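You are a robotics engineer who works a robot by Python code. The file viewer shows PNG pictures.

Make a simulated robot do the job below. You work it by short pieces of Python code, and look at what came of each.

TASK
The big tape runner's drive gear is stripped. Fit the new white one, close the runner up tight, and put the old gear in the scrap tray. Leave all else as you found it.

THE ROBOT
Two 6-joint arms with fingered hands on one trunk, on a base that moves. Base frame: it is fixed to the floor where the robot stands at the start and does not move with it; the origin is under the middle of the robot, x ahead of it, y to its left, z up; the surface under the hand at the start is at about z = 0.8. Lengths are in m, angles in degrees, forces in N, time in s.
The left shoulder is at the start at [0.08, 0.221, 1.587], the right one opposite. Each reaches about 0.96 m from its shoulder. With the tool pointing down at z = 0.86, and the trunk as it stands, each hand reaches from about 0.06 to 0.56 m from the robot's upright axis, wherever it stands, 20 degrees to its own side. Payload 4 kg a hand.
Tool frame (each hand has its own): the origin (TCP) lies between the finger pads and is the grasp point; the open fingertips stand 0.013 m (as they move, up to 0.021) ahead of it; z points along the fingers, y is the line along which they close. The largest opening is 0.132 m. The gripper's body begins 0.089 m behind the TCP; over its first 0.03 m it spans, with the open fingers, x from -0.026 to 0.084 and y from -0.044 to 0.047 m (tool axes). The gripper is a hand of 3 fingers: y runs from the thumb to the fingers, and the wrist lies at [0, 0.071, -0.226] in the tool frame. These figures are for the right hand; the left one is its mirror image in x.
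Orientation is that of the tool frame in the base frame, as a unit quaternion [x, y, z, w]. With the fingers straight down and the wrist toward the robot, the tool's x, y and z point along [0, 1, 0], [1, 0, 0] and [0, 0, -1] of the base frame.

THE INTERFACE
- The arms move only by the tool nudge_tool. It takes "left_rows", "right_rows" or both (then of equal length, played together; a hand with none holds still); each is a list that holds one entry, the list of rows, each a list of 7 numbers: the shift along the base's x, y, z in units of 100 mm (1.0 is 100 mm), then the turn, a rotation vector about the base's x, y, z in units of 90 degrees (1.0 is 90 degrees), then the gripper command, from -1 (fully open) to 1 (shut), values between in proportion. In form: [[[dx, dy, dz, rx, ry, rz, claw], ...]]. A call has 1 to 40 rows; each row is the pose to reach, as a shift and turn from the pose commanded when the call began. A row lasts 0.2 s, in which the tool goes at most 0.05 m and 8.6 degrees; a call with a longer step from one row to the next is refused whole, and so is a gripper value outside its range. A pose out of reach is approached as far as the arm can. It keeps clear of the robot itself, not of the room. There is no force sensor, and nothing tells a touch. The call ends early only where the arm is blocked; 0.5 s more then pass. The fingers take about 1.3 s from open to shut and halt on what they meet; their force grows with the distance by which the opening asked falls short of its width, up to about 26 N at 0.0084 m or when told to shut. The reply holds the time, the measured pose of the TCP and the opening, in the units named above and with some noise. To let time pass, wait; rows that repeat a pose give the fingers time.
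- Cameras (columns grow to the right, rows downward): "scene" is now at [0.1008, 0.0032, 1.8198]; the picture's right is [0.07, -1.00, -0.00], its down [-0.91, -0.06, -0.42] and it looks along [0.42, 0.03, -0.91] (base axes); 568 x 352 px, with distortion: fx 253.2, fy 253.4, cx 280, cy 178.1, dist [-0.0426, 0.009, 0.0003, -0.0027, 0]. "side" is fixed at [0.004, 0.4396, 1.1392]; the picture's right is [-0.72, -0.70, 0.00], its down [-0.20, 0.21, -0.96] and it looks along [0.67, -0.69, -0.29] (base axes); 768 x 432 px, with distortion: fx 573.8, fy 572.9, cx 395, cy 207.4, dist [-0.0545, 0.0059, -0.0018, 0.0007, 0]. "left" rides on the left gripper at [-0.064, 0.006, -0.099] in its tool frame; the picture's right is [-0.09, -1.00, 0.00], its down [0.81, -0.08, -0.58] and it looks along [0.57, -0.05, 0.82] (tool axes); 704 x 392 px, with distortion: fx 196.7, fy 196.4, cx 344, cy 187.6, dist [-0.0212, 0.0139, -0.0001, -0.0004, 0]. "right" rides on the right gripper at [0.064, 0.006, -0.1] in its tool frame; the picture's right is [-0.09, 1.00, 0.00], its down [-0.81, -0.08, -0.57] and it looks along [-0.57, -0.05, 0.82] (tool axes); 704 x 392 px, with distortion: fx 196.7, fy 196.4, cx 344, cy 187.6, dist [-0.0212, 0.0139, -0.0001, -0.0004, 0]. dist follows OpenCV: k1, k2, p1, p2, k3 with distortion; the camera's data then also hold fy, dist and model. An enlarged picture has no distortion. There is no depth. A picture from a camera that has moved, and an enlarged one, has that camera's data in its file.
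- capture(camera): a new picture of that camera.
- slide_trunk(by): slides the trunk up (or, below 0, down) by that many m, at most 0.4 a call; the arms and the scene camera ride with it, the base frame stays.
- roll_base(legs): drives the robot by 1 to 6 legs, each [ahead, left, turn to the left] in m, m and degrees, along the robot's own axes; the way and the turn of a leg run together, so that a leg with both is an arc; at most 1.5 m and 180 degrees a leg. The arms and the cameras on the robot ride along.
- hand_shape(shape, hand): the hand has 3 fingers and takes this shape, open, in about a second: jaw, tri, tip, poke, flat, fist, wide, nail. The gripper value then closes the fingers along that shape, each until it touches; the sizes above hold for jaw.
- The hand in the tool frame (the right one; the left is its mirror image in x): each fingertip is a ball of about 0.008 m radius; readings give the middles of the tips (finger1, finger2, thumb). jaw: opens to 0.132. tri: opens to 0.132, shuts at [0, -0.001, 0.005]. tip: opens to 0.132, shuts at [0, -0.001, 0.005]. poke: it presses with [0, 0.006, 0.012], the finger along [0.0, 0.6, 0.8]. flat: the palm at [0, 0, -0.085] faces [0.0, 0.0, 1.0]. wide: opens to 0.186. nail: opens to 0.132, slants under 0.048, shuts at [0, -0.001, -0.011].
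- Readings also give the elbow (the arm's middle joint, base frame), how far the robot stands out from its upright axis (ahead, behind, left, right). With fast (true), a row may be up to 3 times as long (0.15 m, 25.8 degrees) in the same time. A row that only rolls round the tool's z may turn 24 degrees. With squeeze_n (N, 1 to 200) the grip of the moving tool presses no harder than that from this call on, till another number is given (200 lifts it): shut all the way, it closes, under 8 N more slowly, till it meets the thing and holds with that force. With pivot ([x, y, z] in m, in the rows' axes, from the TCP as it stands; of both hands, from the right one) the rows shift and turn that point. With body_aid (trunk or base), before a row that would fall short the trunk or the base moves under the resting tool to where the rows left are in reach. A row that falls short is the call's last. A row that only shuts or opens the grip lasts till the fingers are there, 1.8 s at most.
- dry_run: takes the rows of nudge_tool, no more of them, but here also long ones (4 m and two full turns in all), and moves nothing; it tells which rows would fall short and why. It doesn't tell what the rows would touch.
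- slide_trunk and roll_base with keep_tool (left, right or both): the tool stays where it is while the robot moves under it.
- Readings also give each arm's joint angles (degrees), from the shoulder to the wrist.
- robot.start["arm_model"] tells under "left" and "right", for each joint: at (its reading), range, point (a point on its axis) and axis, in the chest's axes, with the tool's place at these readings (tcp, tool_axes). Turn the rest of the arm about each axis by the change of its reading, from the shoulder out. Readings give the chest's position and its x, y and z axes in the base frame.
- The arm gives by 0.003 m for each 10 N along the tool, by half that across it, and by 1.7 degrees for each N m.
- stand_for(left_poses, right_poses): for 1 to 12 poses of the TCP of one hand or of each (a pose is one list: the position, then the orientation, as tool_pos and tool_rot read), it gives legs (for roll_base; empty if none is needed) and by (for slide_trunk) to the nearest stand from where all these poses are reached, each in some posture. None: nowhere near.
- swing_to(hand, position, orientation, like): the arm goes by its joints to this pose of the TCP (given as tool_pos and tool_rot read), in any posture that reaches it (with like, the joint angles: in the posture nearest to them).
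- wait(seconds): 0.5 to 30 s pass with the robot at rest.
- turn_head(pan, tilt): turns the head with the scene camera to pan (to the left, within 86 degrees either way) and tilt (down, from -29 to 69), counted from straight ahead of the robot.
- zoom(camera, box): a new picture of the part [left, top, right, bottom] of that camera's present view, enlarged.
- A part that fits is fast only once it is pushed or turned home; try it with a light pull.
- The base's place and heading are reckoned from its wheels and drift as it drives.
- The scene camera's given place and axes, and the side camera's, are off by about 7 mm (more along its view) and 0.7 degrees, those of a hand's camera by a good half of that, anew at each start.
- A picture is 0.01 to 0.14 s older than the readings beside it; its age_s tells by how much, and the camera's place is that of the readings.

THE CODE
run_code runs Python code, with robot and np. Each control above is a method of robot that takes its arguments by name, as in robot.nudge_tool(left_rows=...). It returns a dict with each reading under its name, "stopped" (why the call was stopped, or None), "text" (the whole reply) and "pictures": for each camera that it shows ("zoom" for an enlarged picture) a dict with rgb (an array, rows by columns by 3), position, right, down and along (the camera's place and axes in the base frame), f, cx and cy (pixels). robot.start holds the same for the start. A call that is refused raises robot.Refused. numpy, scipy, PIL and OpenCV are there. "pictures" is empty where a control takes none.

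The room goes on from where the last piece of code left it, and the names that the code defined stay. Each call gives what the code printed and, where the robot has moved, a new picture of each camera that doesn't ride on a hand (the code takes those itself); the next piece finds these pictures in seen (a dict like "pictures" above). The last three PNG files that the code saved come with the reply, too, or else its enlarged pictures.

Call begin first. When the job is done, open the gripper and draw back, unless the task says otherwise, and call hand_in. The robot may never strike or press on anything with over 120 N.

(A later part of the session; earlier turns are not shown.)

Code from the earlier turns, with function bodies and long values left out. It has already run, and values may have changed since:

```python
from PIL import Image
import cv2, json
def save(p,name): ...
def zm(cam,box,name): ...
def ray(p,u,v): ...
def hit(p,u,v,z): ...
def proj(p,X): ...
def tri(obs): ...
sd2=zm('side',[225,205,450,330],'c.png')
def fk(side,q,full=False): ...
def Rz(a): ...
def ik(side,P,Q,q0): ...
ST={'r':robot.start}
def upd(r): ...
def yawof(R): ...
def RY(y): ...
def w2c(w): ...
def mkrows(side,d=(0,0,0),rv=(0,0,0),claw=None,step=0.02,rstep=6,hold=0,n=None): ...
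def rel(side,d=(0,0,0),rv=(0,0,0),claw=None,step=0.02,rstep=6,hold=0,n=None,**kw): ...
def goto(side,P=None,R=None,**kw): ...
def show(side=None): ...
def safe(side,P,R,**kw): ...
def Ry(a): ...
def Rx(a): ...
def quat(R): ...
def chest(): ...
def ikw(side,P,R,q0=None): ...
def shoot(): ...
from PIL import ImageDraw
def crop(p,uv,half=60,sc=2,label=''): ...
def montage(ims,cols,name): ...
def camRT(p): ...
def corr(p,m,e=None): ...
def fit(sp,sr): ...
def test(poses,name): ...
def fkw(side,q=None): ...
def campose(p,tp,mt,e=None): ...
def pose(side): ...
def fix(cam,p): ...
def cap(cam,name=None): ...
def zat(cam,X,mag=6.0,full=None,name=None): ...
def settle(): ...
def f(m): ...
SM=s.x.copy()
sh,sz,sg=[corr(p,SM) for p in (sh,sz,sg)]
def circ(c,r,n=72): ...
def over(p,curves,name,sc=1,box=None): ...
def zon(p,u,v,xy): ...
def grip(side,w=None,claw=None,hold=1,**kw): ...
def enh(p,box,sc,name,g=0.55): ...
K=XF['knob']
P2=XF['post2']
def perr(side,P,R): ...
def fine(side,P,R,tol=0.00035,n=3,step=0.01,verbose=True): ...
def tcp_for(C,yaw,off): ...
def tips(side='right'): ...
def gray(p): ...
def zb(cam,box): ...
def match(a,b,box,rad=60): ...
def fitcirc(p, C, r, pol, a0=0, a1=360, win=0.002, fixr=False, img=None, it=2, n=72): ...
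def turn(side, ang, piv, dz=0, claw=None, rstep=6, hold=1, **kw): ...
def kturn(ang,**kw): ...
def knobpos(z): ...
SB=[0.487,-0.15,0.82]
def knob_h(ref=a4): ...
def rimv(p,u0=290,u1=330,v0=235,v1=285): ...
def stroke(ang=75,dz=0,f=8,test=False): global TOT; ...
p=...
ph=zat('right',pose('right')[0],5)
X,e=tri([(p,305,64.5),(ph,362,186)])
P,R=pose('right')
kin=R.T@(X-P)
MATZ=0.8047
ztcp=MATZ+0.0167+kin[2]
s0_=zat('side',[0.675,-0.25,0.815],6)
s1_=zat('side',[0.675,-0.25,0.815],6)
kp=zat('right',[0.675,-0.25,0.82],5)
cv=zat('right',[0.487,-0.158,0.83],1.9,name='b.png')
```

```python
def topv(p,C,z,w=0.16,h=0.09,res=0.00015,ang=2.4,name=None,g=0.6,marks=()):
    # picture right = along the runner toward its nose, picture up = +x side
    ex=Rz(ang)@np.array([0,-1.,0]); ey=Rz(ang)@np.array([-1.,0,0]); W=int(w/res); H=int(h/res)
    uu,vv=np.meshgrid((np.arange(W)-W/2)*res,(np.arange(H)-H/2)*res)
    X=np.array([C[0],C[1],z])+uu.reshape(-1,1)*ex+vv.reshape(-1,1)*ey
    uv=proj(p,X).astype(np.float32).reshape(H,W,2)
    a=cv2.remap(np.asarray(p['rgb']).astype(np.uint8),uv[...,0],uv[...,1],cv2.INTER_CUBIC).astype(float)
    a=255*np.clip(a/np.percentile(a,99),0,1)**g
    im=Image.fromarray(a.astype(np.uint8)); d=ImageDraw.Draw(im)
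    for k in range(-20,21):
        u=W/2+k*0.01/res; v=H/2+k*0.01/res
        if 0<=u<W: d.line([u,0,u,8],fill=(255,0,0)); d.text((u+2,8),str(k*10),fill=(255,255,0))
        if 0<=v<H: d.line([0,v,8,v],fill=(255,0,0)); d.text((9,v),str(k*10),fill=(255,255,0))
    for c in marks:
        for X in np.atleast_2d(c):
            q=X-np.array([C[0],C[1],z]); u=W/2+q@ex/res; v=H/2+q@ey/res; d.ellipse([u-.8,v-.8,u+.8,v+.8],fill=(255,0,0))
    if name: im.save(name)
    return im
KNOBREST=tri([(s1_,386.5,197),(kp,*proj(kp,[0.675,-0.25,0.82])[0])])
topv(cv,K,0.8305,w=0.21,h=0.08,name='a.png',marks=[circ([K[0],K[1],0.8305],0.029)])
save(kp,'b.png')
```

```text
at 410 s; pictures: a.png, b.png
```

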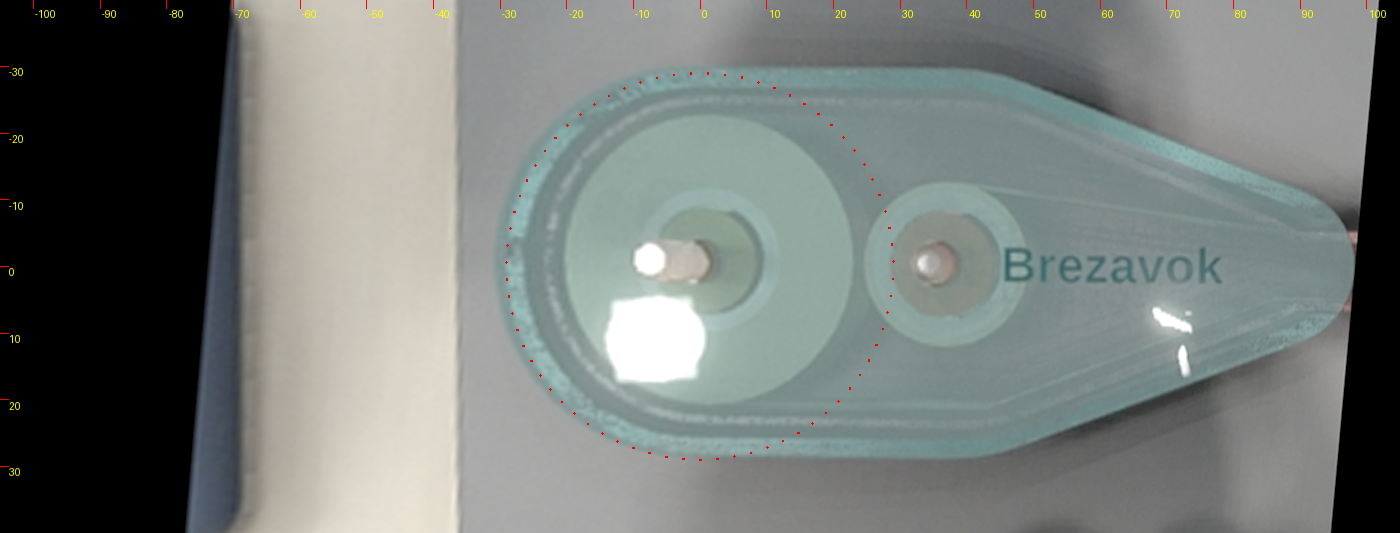

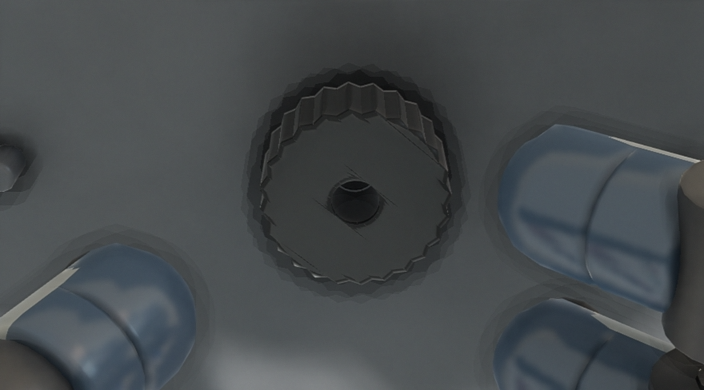

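```python
KNOBREST=tri([(s1_,386.5,197),(kp,355,203)]); print(KNOBREST)
ANG=2.4; EX=Rz(ANG)@np.array([0,-1.,0]); EY=Rz(ANG)@np.array([1.,0,0])
CG=np.array([K[0],K[1],0])+0.024*EX
grip('right',0.074)
fine('right',CG+[0,0,0.85],RY(182.4),n=1)
fine('right',CG+[0,0,0.829],RY(182.4),n=1,step=0.005)
c0=zat('side',SB,6); h0=zat('right',CG+[0,0,0.83],1.9)
r=grip('right',claw=1,squeeze_n=7); print(r['right_grip_width'],r['right_fingertips']); show('right')
COVERGRASP=pose('right')
c1=zat('side',SB,6); h1=zat('right',CG+[0,0,0.83],1.9)
montage([enh(c0,(100,40,668,360),1.6,None),enh(c1,(100,40,668,360),1.6,None)],1,'a.png')
montage([Image.fromarray(h0['rgb']),Image.fromarray(h1['rgb'])],1,'b.png')
```

```text
(array([ 0.6744, -0.2498,  0.8216]), [0.49, 0.49])
fine [-0.94  0.83 -0.06  0.22] [ 0.43 -0.07  0.12  0.15]
fine [-1.52  0.65  0.02  0.45] [ 0.59 -0.09  0.78  0.12]
0.0532 [[0.0125, 0.0353, 0.0055], [-0.0123, 0.0354, 0.0055], [-0.0003, -0.0352, 0.0048]]
right [ 0.4859 -0.1443  0.8282] yaw -177.5 z [ 0.001   0.0021 -1.    ] w 0.0532 q [-17.0, -20.1, 0.0, 107.0, -12.3, -48.5, -160.4]
at 416 s; pictures: scene, side, a.png, b.png
```

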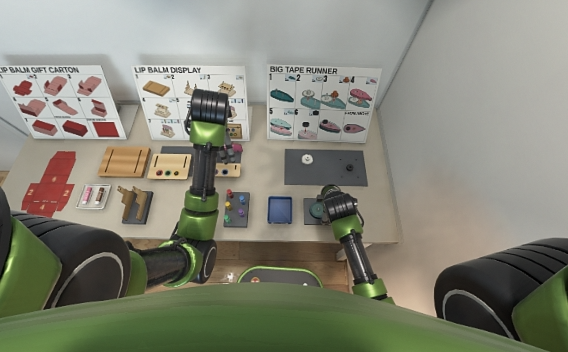

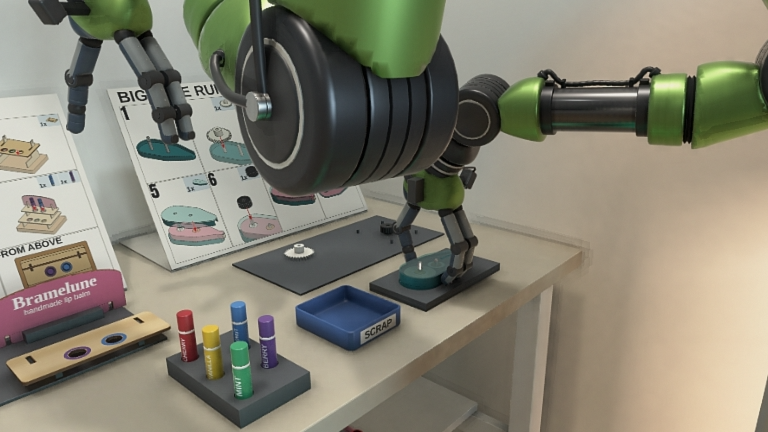

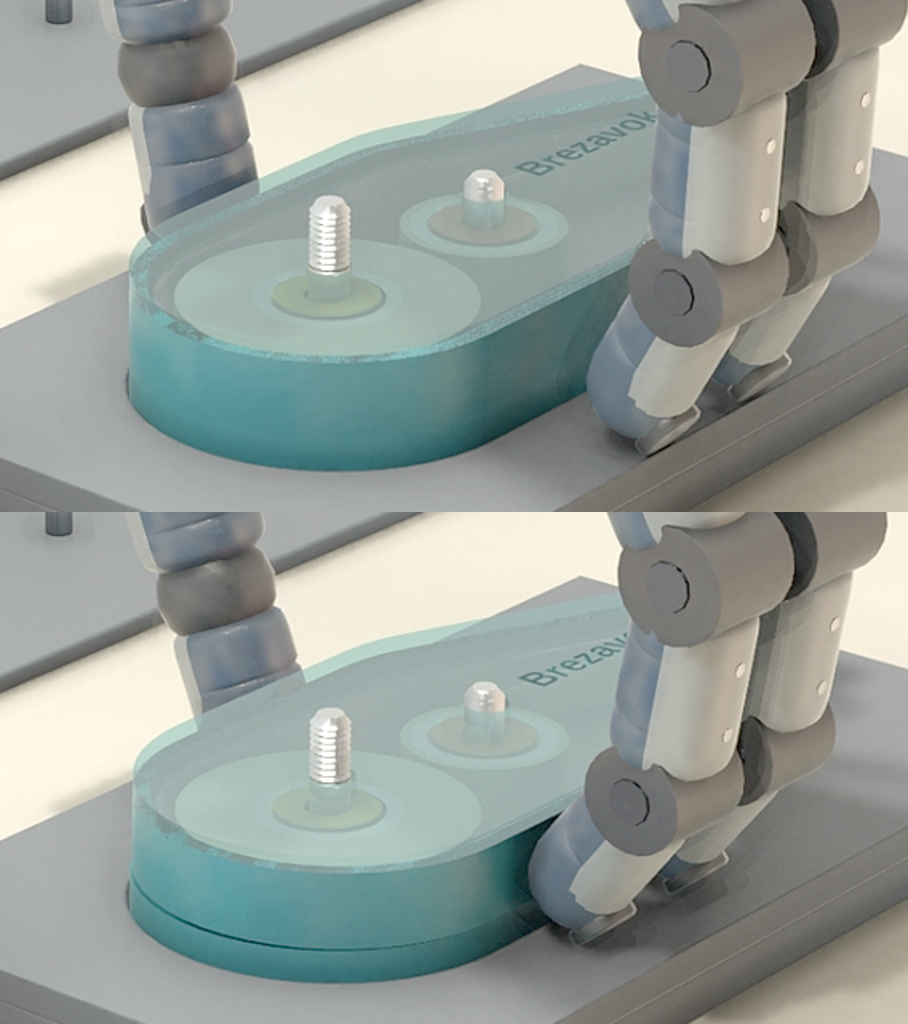

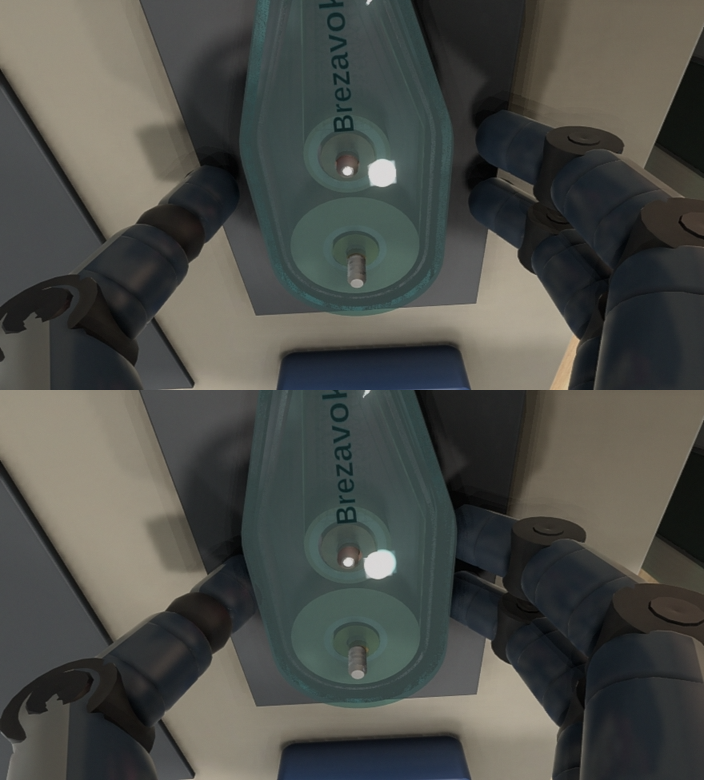

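```python
def post1(p,ref=c0): 
    s,m=match(ref,p,(292,158,322,185),25); return np.round(s,1),round(m,2)
ims=[]
for i in range(4):
    rel('right',(0,0,0.002),step=0.001,hold=1); p=zat('side',SB,6); s,m=post1(p); print(pose('right')[0],s,m)
    if i%2: ims.append(enh(p,(100,40,668,360),1.6,None))
    if s[1]<-5: ims.append(enh(p,(100,40,668,360),1.6,None)); break
montage(ims,1,'a.png'); zat('right',pose('right')[0],1.9,name='b.png');
```

```text
[ 0.4852 -0.1443  0.8301] [0.5 0. ] 0.97
[ 0.4849 -0.1442  0.832 ] [ 1.2 -0.2] 0.96
[ 0.4849 -0.1434  0.8338] [1.8 0. ] 0.98
[ 0.4858 -0.1436  0.8369] [ 2.1 -0.1] 0.92
at 419 s; pictures: scene, side, a.png, b.png
```

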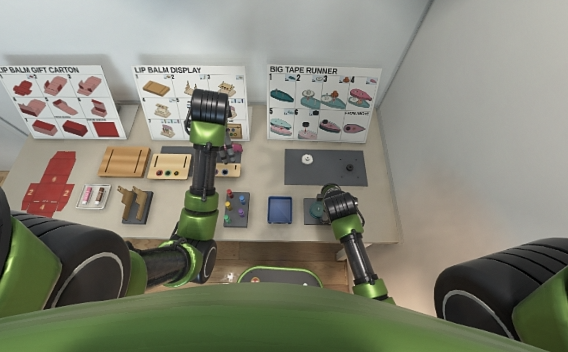

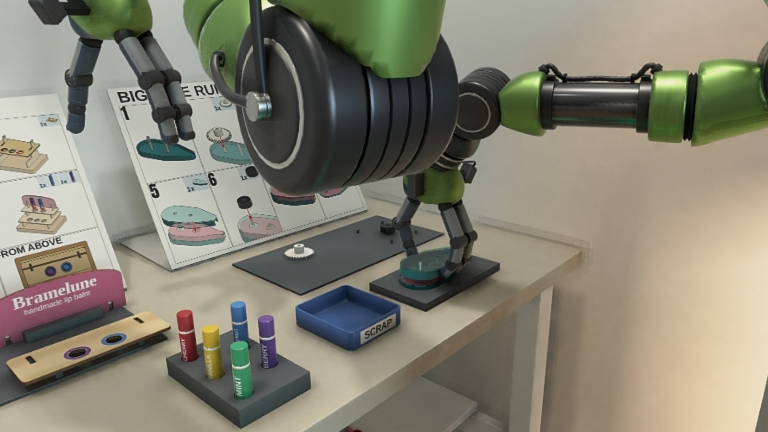

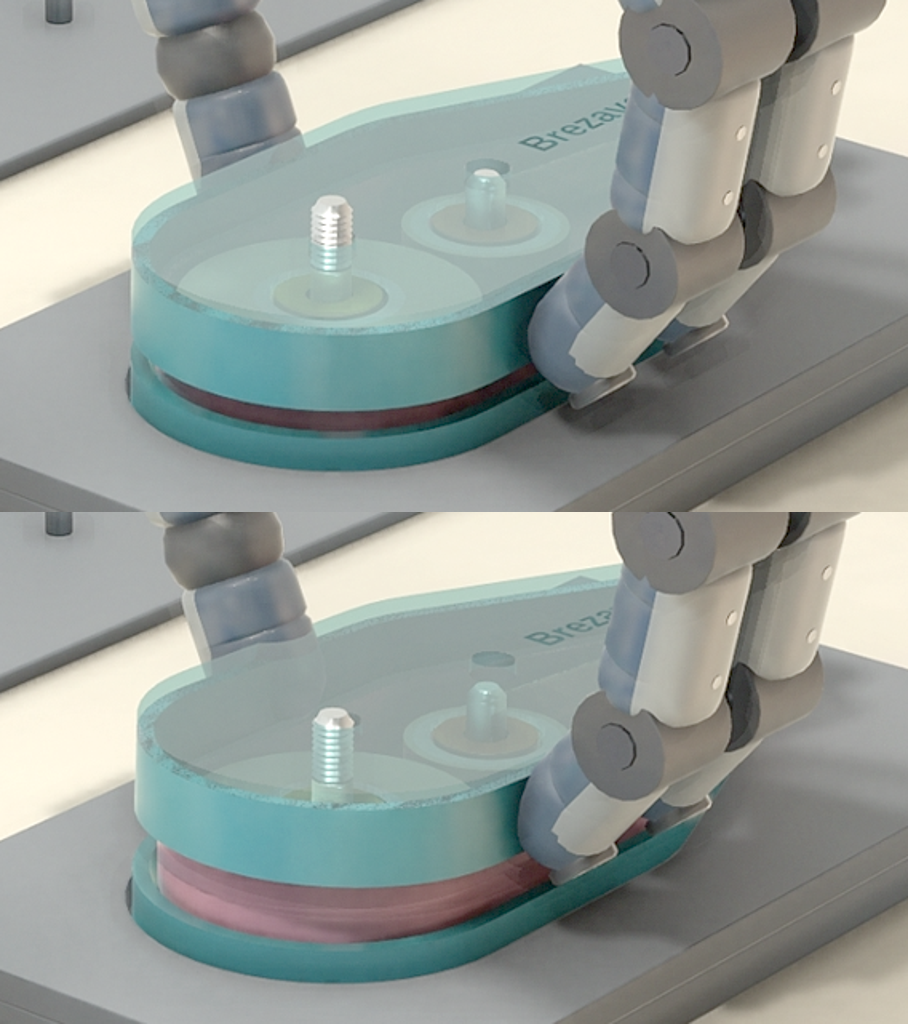

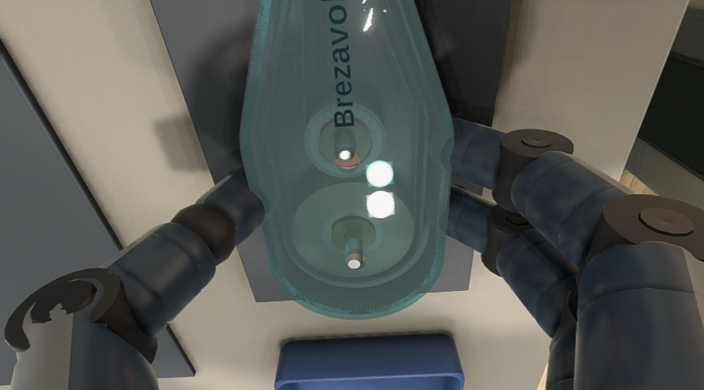

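```python
for i in range(3):
    rel('right',(0,0,0.002),step=0.001,hold=1); p=zat('side',SB,6); s,m=post1(p); print(pose('right')[0],s,m)
rel('right',(0,0,0.03),step=0.004,hold=1); show('right')
p=zat('side',SB,6); enh(p,(100,0,668,360),2,'a.png'); 
CIN=zat('right',pose('right')[0],1.9,name='b.png'); CINP=pose('right')
for yaw in (93,100,110):
    print(yaw,ikw('right',[0.70,-0.16,0.818],RY(yaw),[-20,25,0,50,-40,-80,-70]),ikw('right',[0.70,-0.16,0.86],RY(yaw),[-20,25,0,50,-40,-80,-70]))
for nm,uv in (('peg a',(174,79)),('peg b',(283,36)),('peg c',(22,33))): print(nm,hit(sh,*uv,0.8105))
sd2c=corr(sd2,SM)
print('mat',[hit(sd2c,*uv,MATZ) for uv in ((27,206),(261,307),(748,100),(519,38))])
```

```text
[ 0.4854 -0.1437  0.8394] [2.4 0. ] 0.92
[ 0.4861 -0.1429  0.841 ] [2.4 0. ] 0.93
[ 0.4846 -0.1432  0.8424] [2.5 0. ] 0.92
right [ 0.4849 -0.1441  0.8719] yaw -177.5 z [ 0.0004  0.0017 -1.    ] w 0.0482 q [-17.1, -20.9, 0.0, 114.9, -11.2, -55.5, -162.2]
93 (array([-14.1465,  28.2   ,   0.    ,  47.5751, -39.1203, -86.2342,
       -72.4601]), np.float64(2.1006168922164e-11)) (array([-14.1411,  25.5345,   0.    ,  59.1684, -39.0914, -93.1637,
       -78.0924]), np.float64(5.0174594977398766e-15))
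100 (array([-14.2732,  26.1726,   0.    ,  50.892 , -40.1559, -82.952 ,
       -78.4502]), np.float64(1.862741555790526e-14)) (array([-14.2677,  23.8277,   0.    ,  61.8451, -39.7933, -89.55  ,
       -83.9938]), np.float64(1.9067621626411646e-13))
110 (array([-14.2574,  23.4586,   0.    ,  55.2067, -40.8025, -77.7879,
       -87.0492]), np.float64(7.166564328266926e-15)) (array([-14.2517,  21.4711,   0.    ,  65.4551, -39.9471, -84.0818,
       -92.4701]), np.float64(2.3048462989760708e-11))
peg a [ 0.6375 -0.2214  0.8105]
peg b [ 0.6405 -0.2866  0.8105]
peg c [ 0.7189 -0.2192  0.8105]
mat [array([0.7513, 0.0145, 0.8047]), array([0.5882, 0.0077, 0.8047]), array([ 0.6035, -0.3208,  0.8047]), array([ 0.7687, -0.3161,  0.8047])]
at 424 s; pictures: scene, side, a.png, b.png
```

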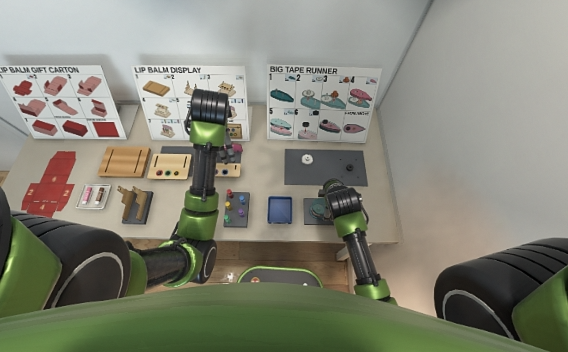

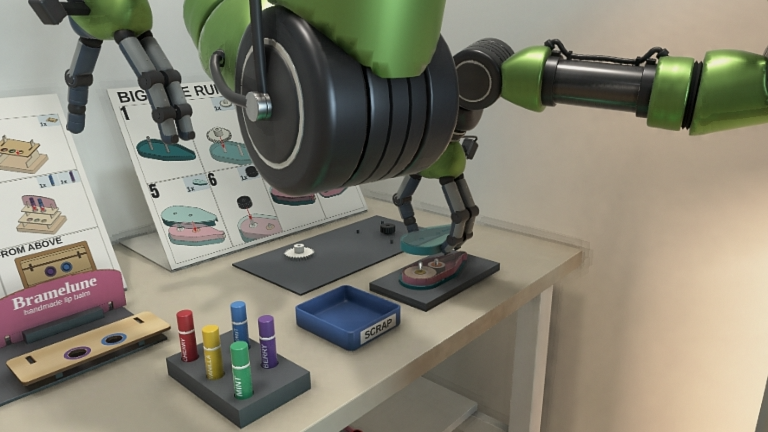

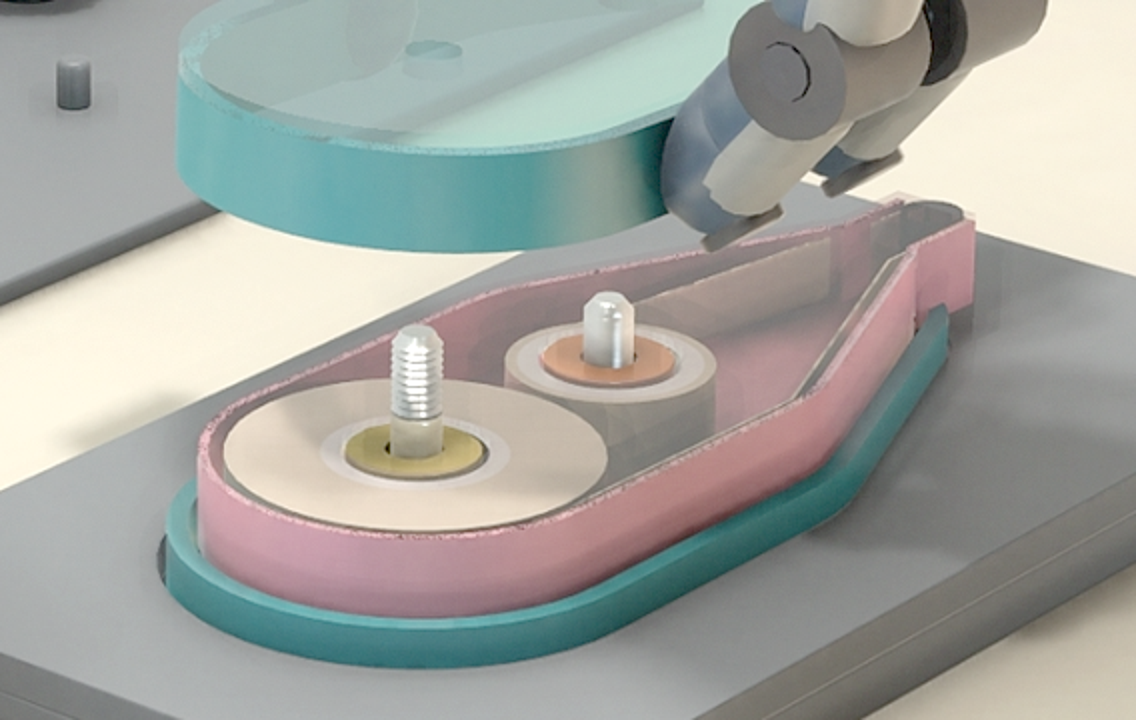

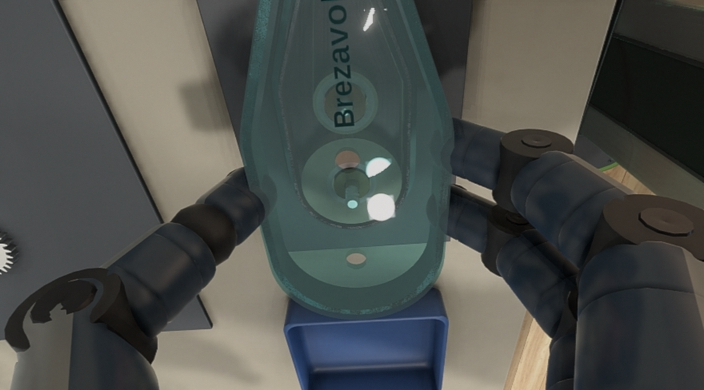

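```python
ok=safe('right',[0.60,-0.16,0.875],RY(140),step=0.012,rstep=4)
ok=safe('right',[0.692,-0.166,0.86],RY(93),step=0.012,rstep=4)
goto('right',[0.692,-0.166,0.826],RY(93),step=0.006,hold=1); show('right')
p=zat('side',[0.68,-0.166,0.815],6); enh(p,(0,0,768,435),1.5,'a.png'); zat('right',pose('right')[0],1.9,name='b.png');
print(ST['r']['right_fingertips'])
```

```text
right [ 0.6899 -0.1658  0.8266] yaw 93.0 z [ 0.0021  0.0001 -1.    ] w 0.0487 q [-13.8, 24.8, 0.0, 54.8, -39.1, -88.9, -75.0]
[[0.012, 0.032, 0.0042], [-0.0122, 0.0322, 0.0048], [0.0002, -0.032, 0.003]]
at 431 s; pictures: scene, side, a.png, b.png
```

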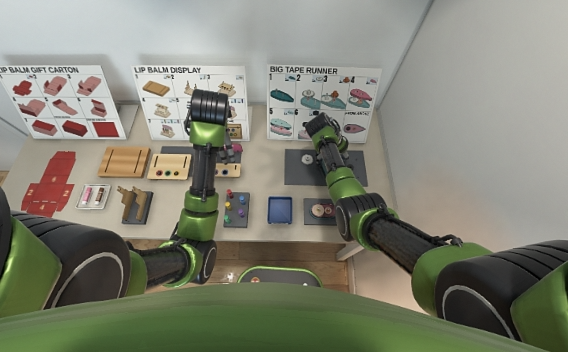

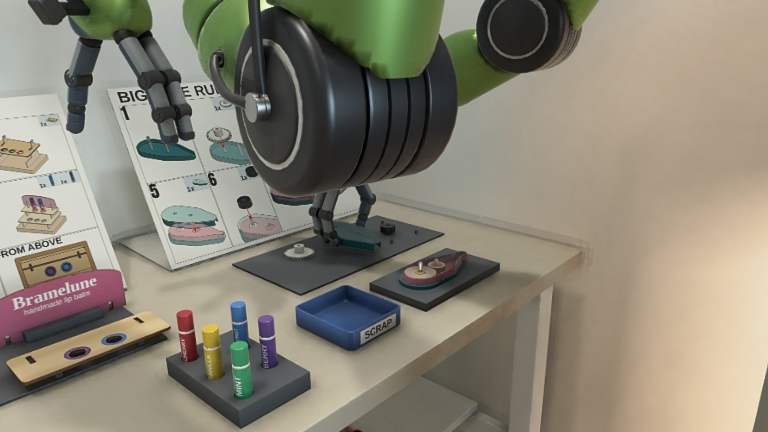

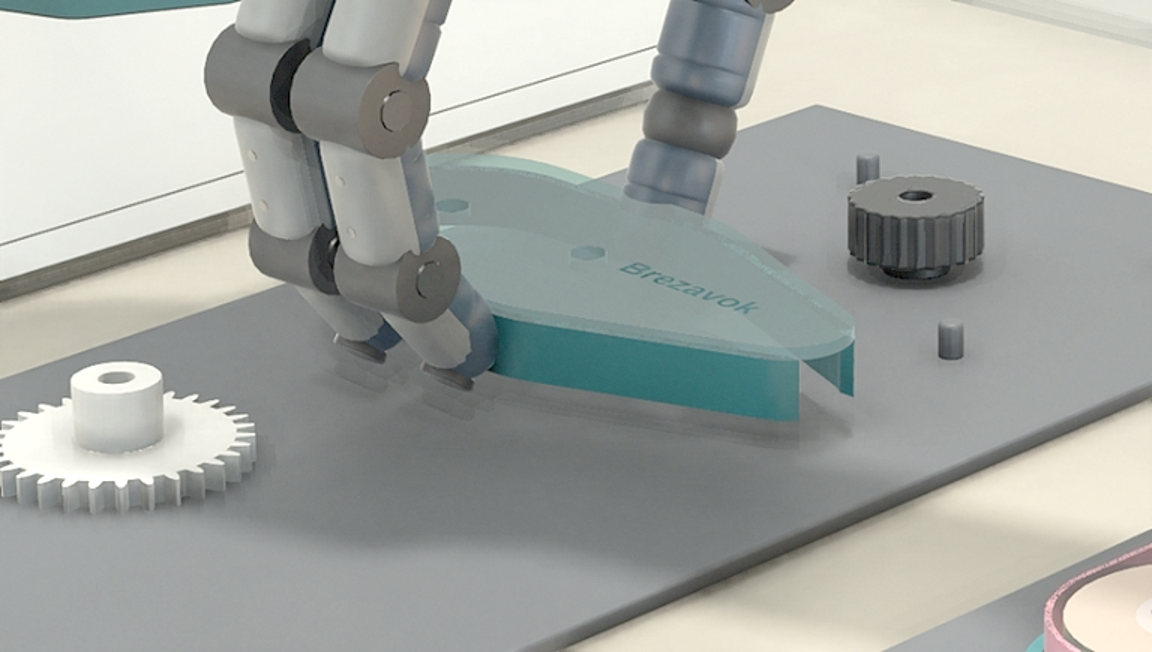

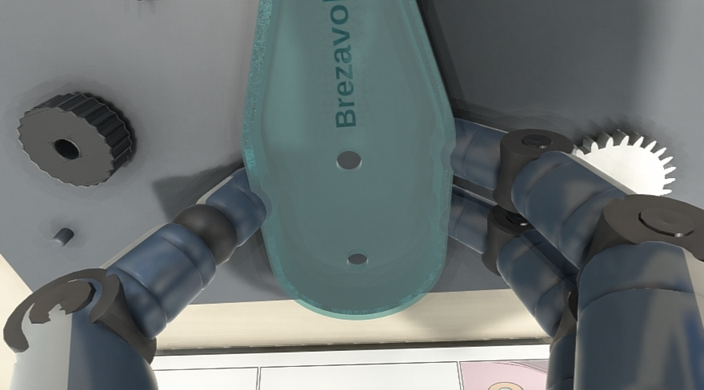

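```python
rel('right',(0,0,0.8180-pose('right')[0][2]),step=0.002,hold=1); show('right')
q0=zat('side',[0.68,-0.166,0.815],6)
grip('right',0.056); grip('right',0.068); COVERPUT=pose('right')
q1=zat('side',[0.68,-0.166,0.815],6); hq=zat('right',pose('right')[0],1.9)
rel('right',(0,0,0.05),step=0.008)
montage([enh(q0,(100,40,668,360),1.6,None),enh(q1,(100,40,668,360),1.6,None)],1,'a.png')
safe('right',[0.60,-0.16,0.89],RY(140)); safe('right',[0.487,-0.15,0.875],RY(182.4)); settle(); show('right')
cs=zat('right',[0.487,-0.158,0.83],1.7)
topv(cs,K,0.828,w=0.22,h=0.08,name='b.png',marks=[circ([K[0],K[1],0.828],0.025)])
ss=zat('side',SB,6); over(ss,[circ([K[0],K[1],0.828],0.025),circ([K[0],K[1],0.818],0.029),circ([K[0],K[1],0.8265],0.008)],'c.png',2,(120,100,620,400));
```

```text
right [ 0.6917 -0.1647  0.8196] yaw 93.1 z [ 0.0048  0.0037 -1.    ] w 0.0488 q [-13.8, 25.5, 0.0, 52.5, -39.0, -87.4, -74.0]
right [ 0.4855 -0.1497  0.8746] yaw -177.4 z [-0.004   0.0002 -1.    ] w 0.0684 q [-15.8, -20.9, 0.0, 115.4, -10.1, -56.0, -164.0]
at 442 s; pictures: scene, side, a.png, b.png, c.png
```

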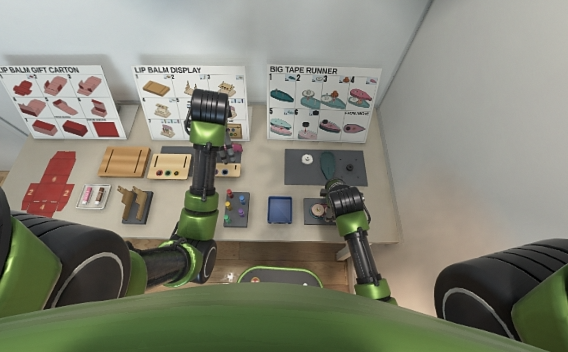

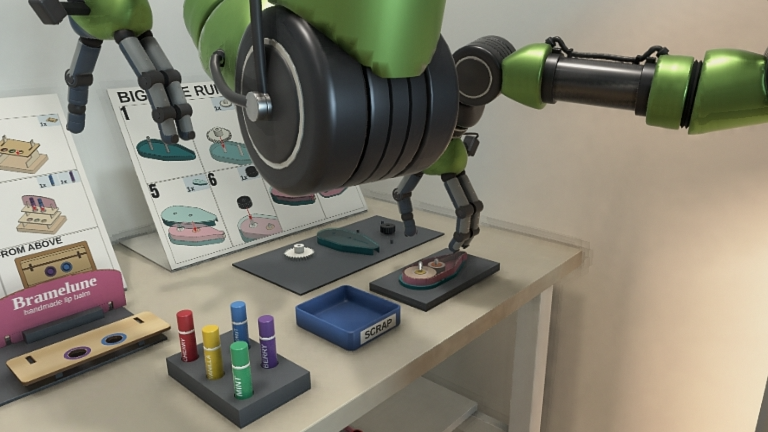

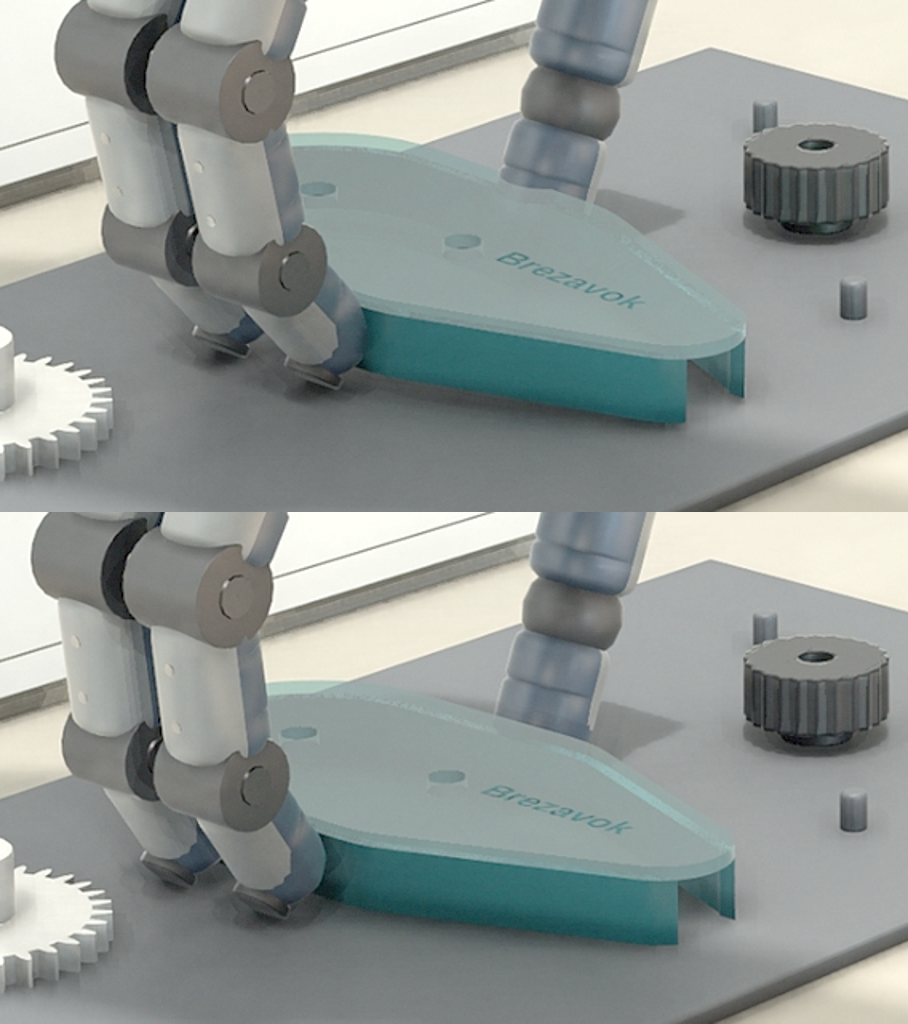

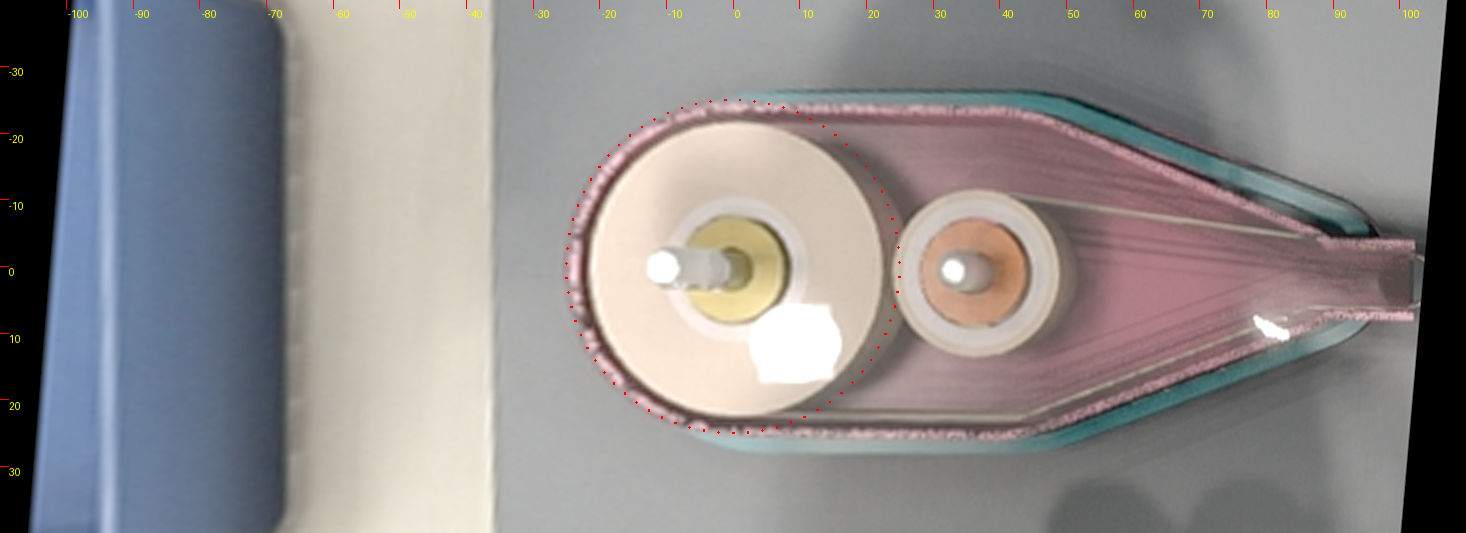

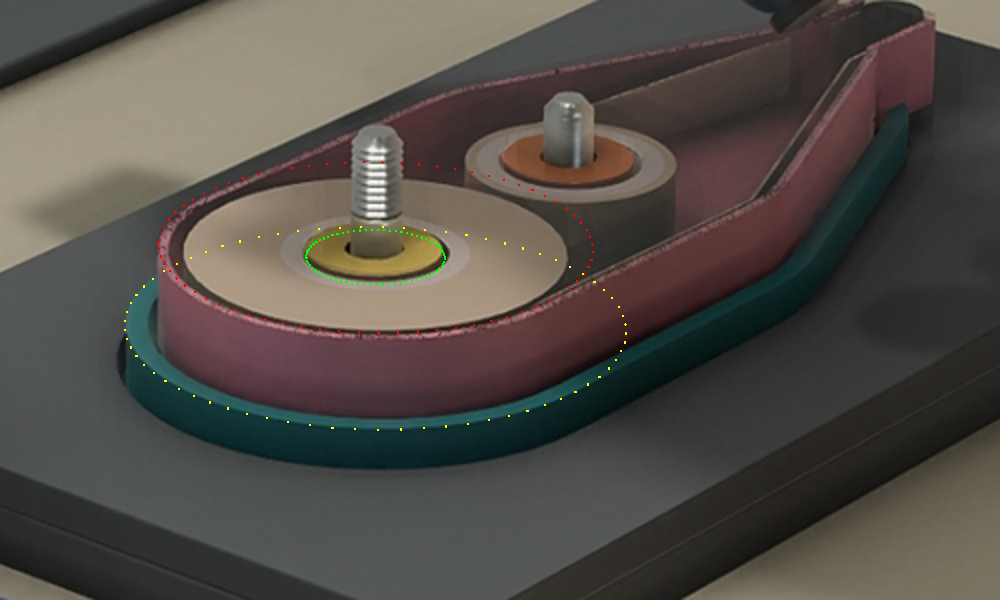

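```python
ANG=1.5; EX=Rz(ANG)@np.array([0,-1.,0]); EY=Rz(ANG)@np.array([1.,0,0])
CG=np.array([K[0],K[1],0])+0.022*EX-0.0006*EY
RC=Rz(ANG)@Ry(1.4)@RY(180)
grip('right',0.062)
fine('right',CG+[0,0,0.845],RC,n=1)
fine('right',CG+[0,0,0.8297],RC,n=2,step=0.004)
c0=zat('side',SB,6); h0=zat('right',CG+[0,0,0.83],1.9); print(tips())
r=grip('right',claw=1,squeeze_n=4.5); print(r['right_grip_width'],r['right_fingertips']); show('right'); print(tips())
CASGRASP=pose('right')
c1=zat('side',SB,6); h1=zat('right',CG+[0,0,0.83],1.9)
montage([enh(c0,(100,40,668,360),1.6,None),enh(c1,(100,40,668,360),1.6,None)],1,'a.png')
montage([enh(h0,(0,0,704,390),1.2,None),enh(h1,(0,0,704,390),1.2,None)],1,'b.png')
```

```text
fine [-1.87 -0.92 -1.14  0.26] [0.46 0.1  0.36 0.26]
fine [ 0.33  1.56 -0.69  0.3 ] [ 0.33 -0.21 -0.03  0.27]
[array([ 0.4468, -0.156 ,  0.8252]), array([ 0.4467, -0.1314,  0.8256]), array([ 0.5241, -0.141 ,  0.8248])]
0.0432 [[0.0124, 0.0275, 0.0061], [-0.0126, 0.0275, 0.0059], [-0.0001, -0.0325, 0.0042]]
right [ 0.4857 -0.1424  0.831 ] yaw -178.2 z [-0.0196 -0.0018 -0.9998] w 0.0432 q [-17.5, -19.4, 0.0, 107.2, -12.7, -50.8, -159.5]
[array([ 0.4585, -0.1556,  0.8255]), array([ 0.4577, -0.1307,  0.8256]), array([ 0.5181, -0.1413,  0.8262])]
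at 448 s; pictures: scene, side, a.png, b.png
```

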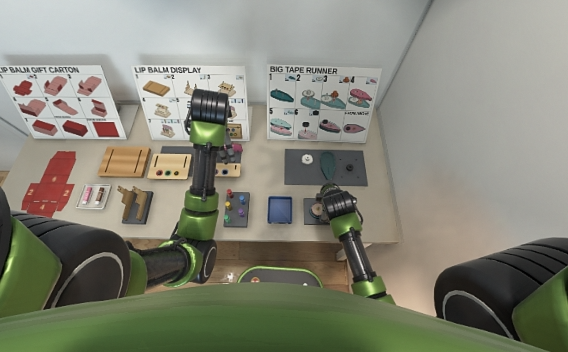

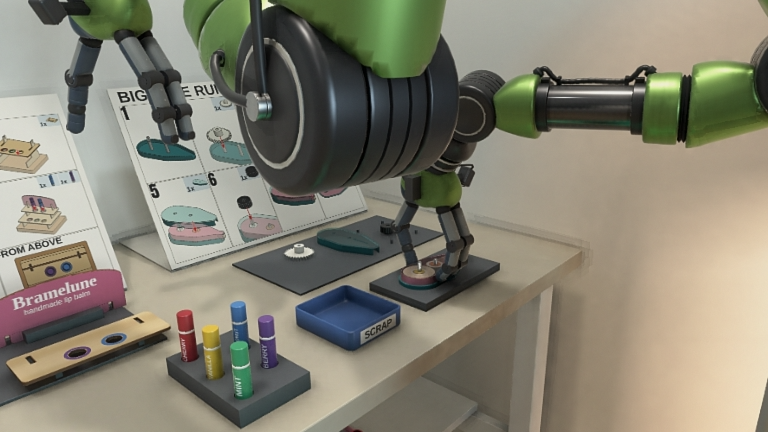

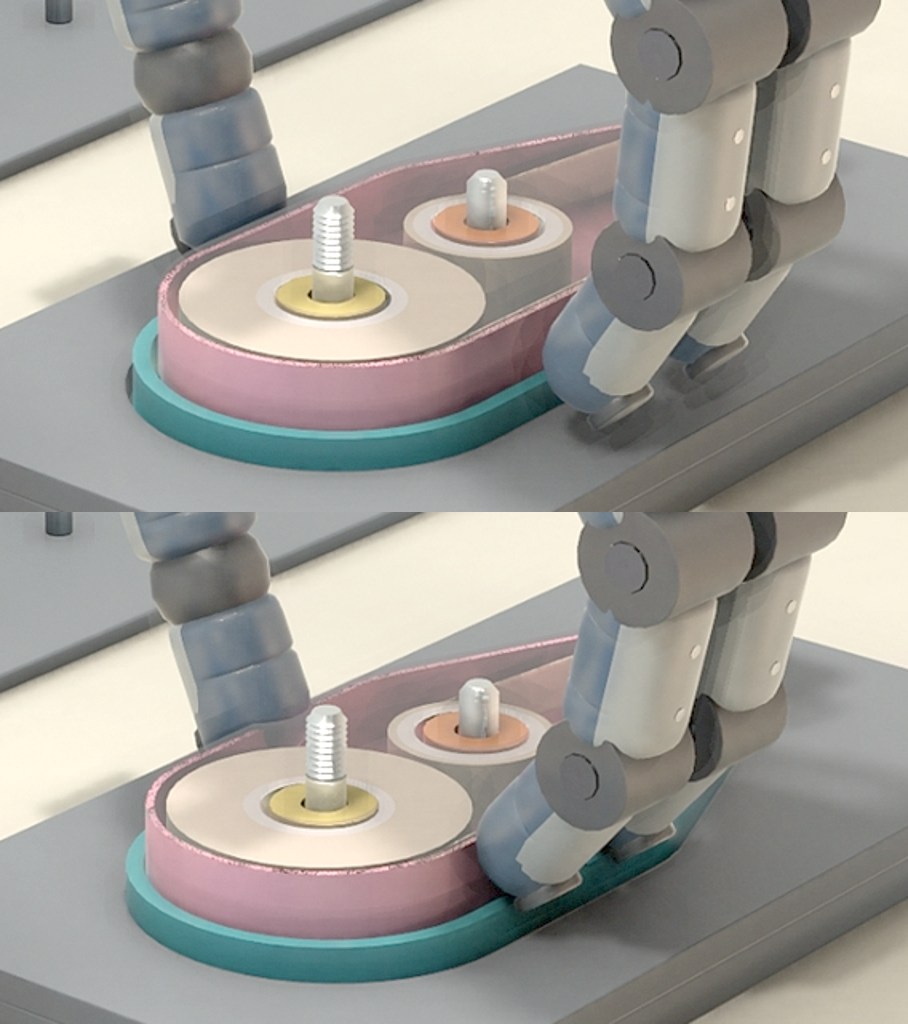

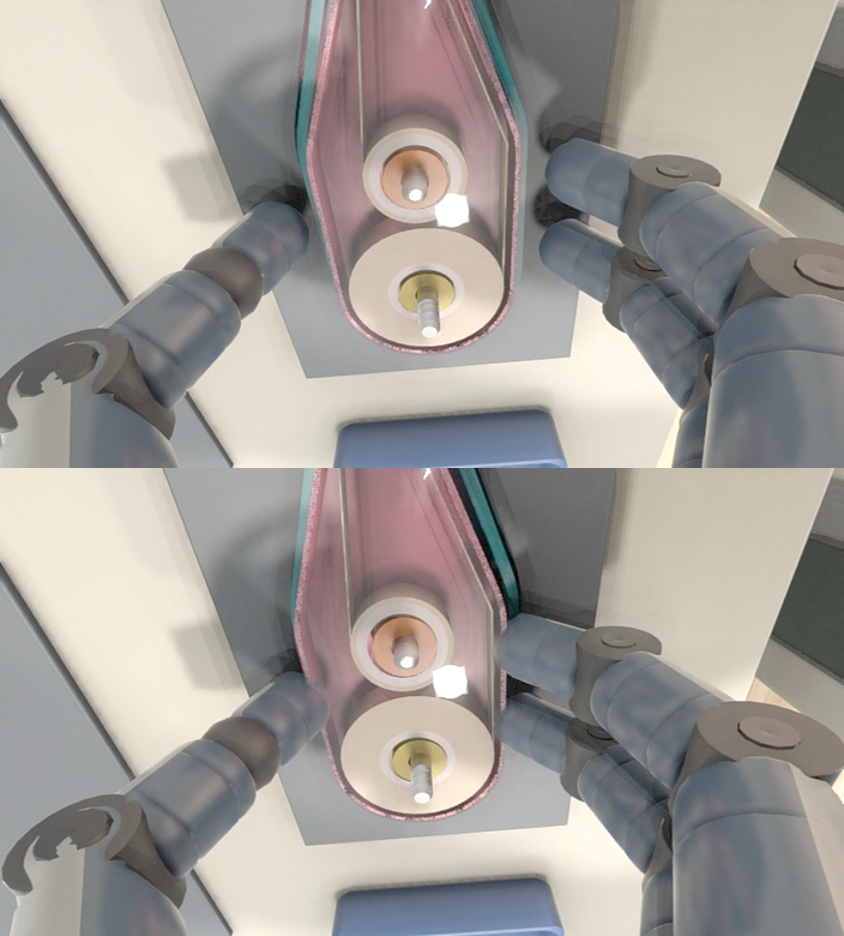

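```python
rel('right',(-0.0015,0,0),hold=2); print(ST['r']['right_fingertips']); show('right')
h2=zat('right',[0.486,-0.139,0.83],3.2); save(h2,'b.png')
c2=zat('side',SB,6); print(post1(c2),post1(c1)); enh(c2,(100,40,668,360),2,'a.png');
```

```text
[[0.0127, 0.0258, 0.0054], [-0.0125, 0.0255, 0.0053], [0.0, -0.0325, 0.0035]]
right [ 0.4852 -0.1423  0.8301] yaw -178.2 z [-0.0181 -0.0002 -0.9998] w 0.0429 q [-17.5, -19.5, 0.0, 107.1, -12.7, -50.5, -159.4]
(array([-1.5, -2. ], dtype=float32), 0.95) (array([-2. , -1.8], dtype=float32), 0.97)
at 451 s; pictures: scene, side, b.png, a.png
```

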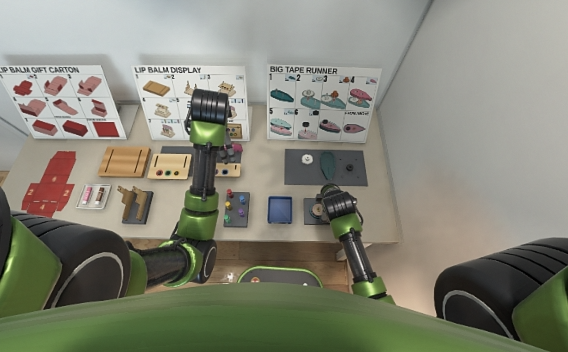

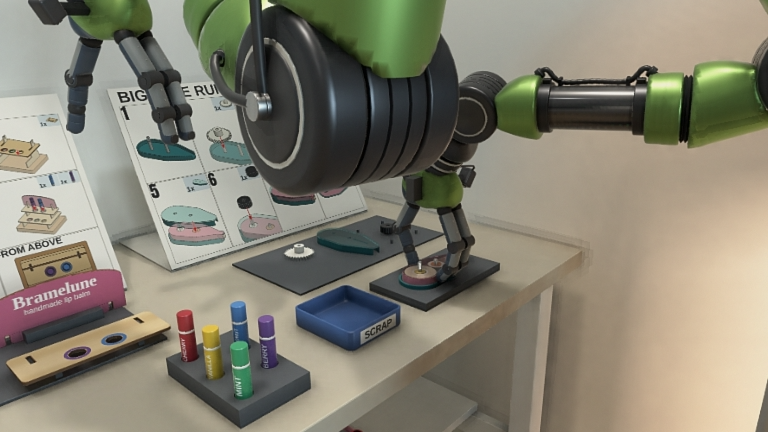

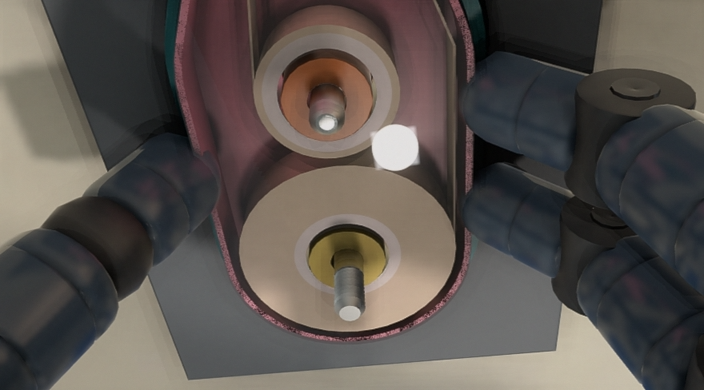

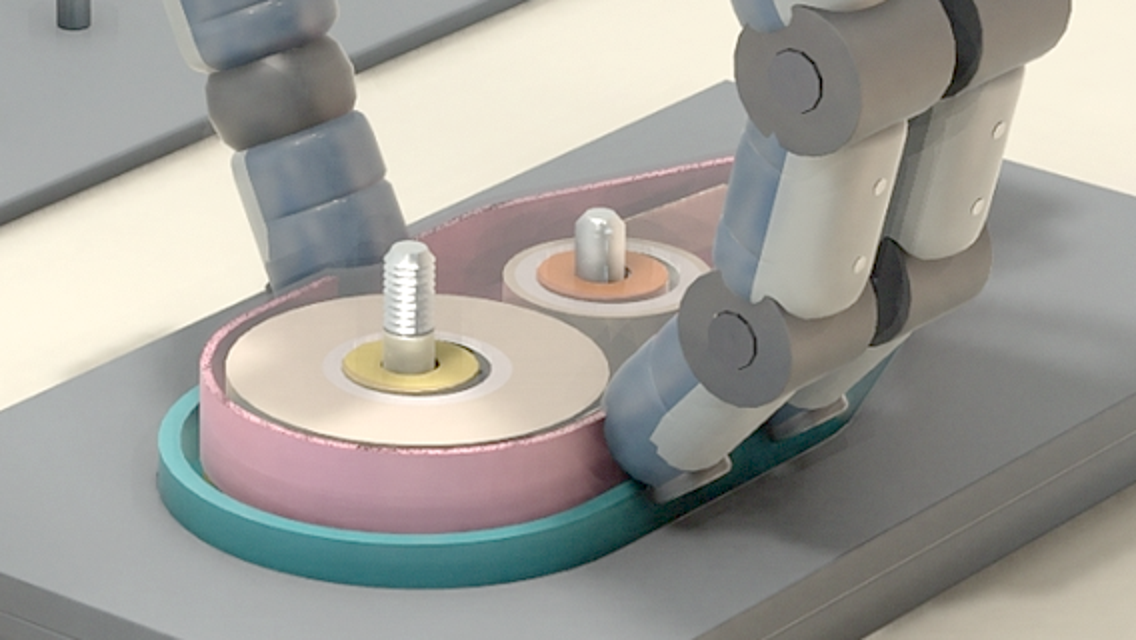

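```python
rel('right',(0,0.0007,0.001),hold=1)
ims=[];hs=[]
for i in range(4):
    rel('right',(0,0,0.002),step=0.001,hold=1); p=zat('side',SB,6); s,m=post1(p); print(pose('right')[0],s,m,ST['r']['right_grip_width'])
    if i%2 or s[1]<-5: ims.append(enh(p,(100,40,668,360),1.6,None)); hs.append(enh(zat('right',pose('right')[0],3.2),(0,0,704,390),1.2,None))
    if s[1]<-5: break
montage(ims,1,'a.png'); montage(hs,1,'b.png')
```

```text
[ 0.484  -0.1424  0.8306] [-1.6 -2. ] 0.96 0.0425
[ 0.4836 -0.1424  0.8332] [-0.4 -2.4] 0.92 0.0412
[ 0.4841 -0.1414  0.8351] [-0.5 -2.4] 0.91 0.0412
[ 0.4844 -0.1419  0.8389] [-0.4 -2.4] 0.87 0.0412
at 456 s; pictures: scene, side, a.png, b.png
```

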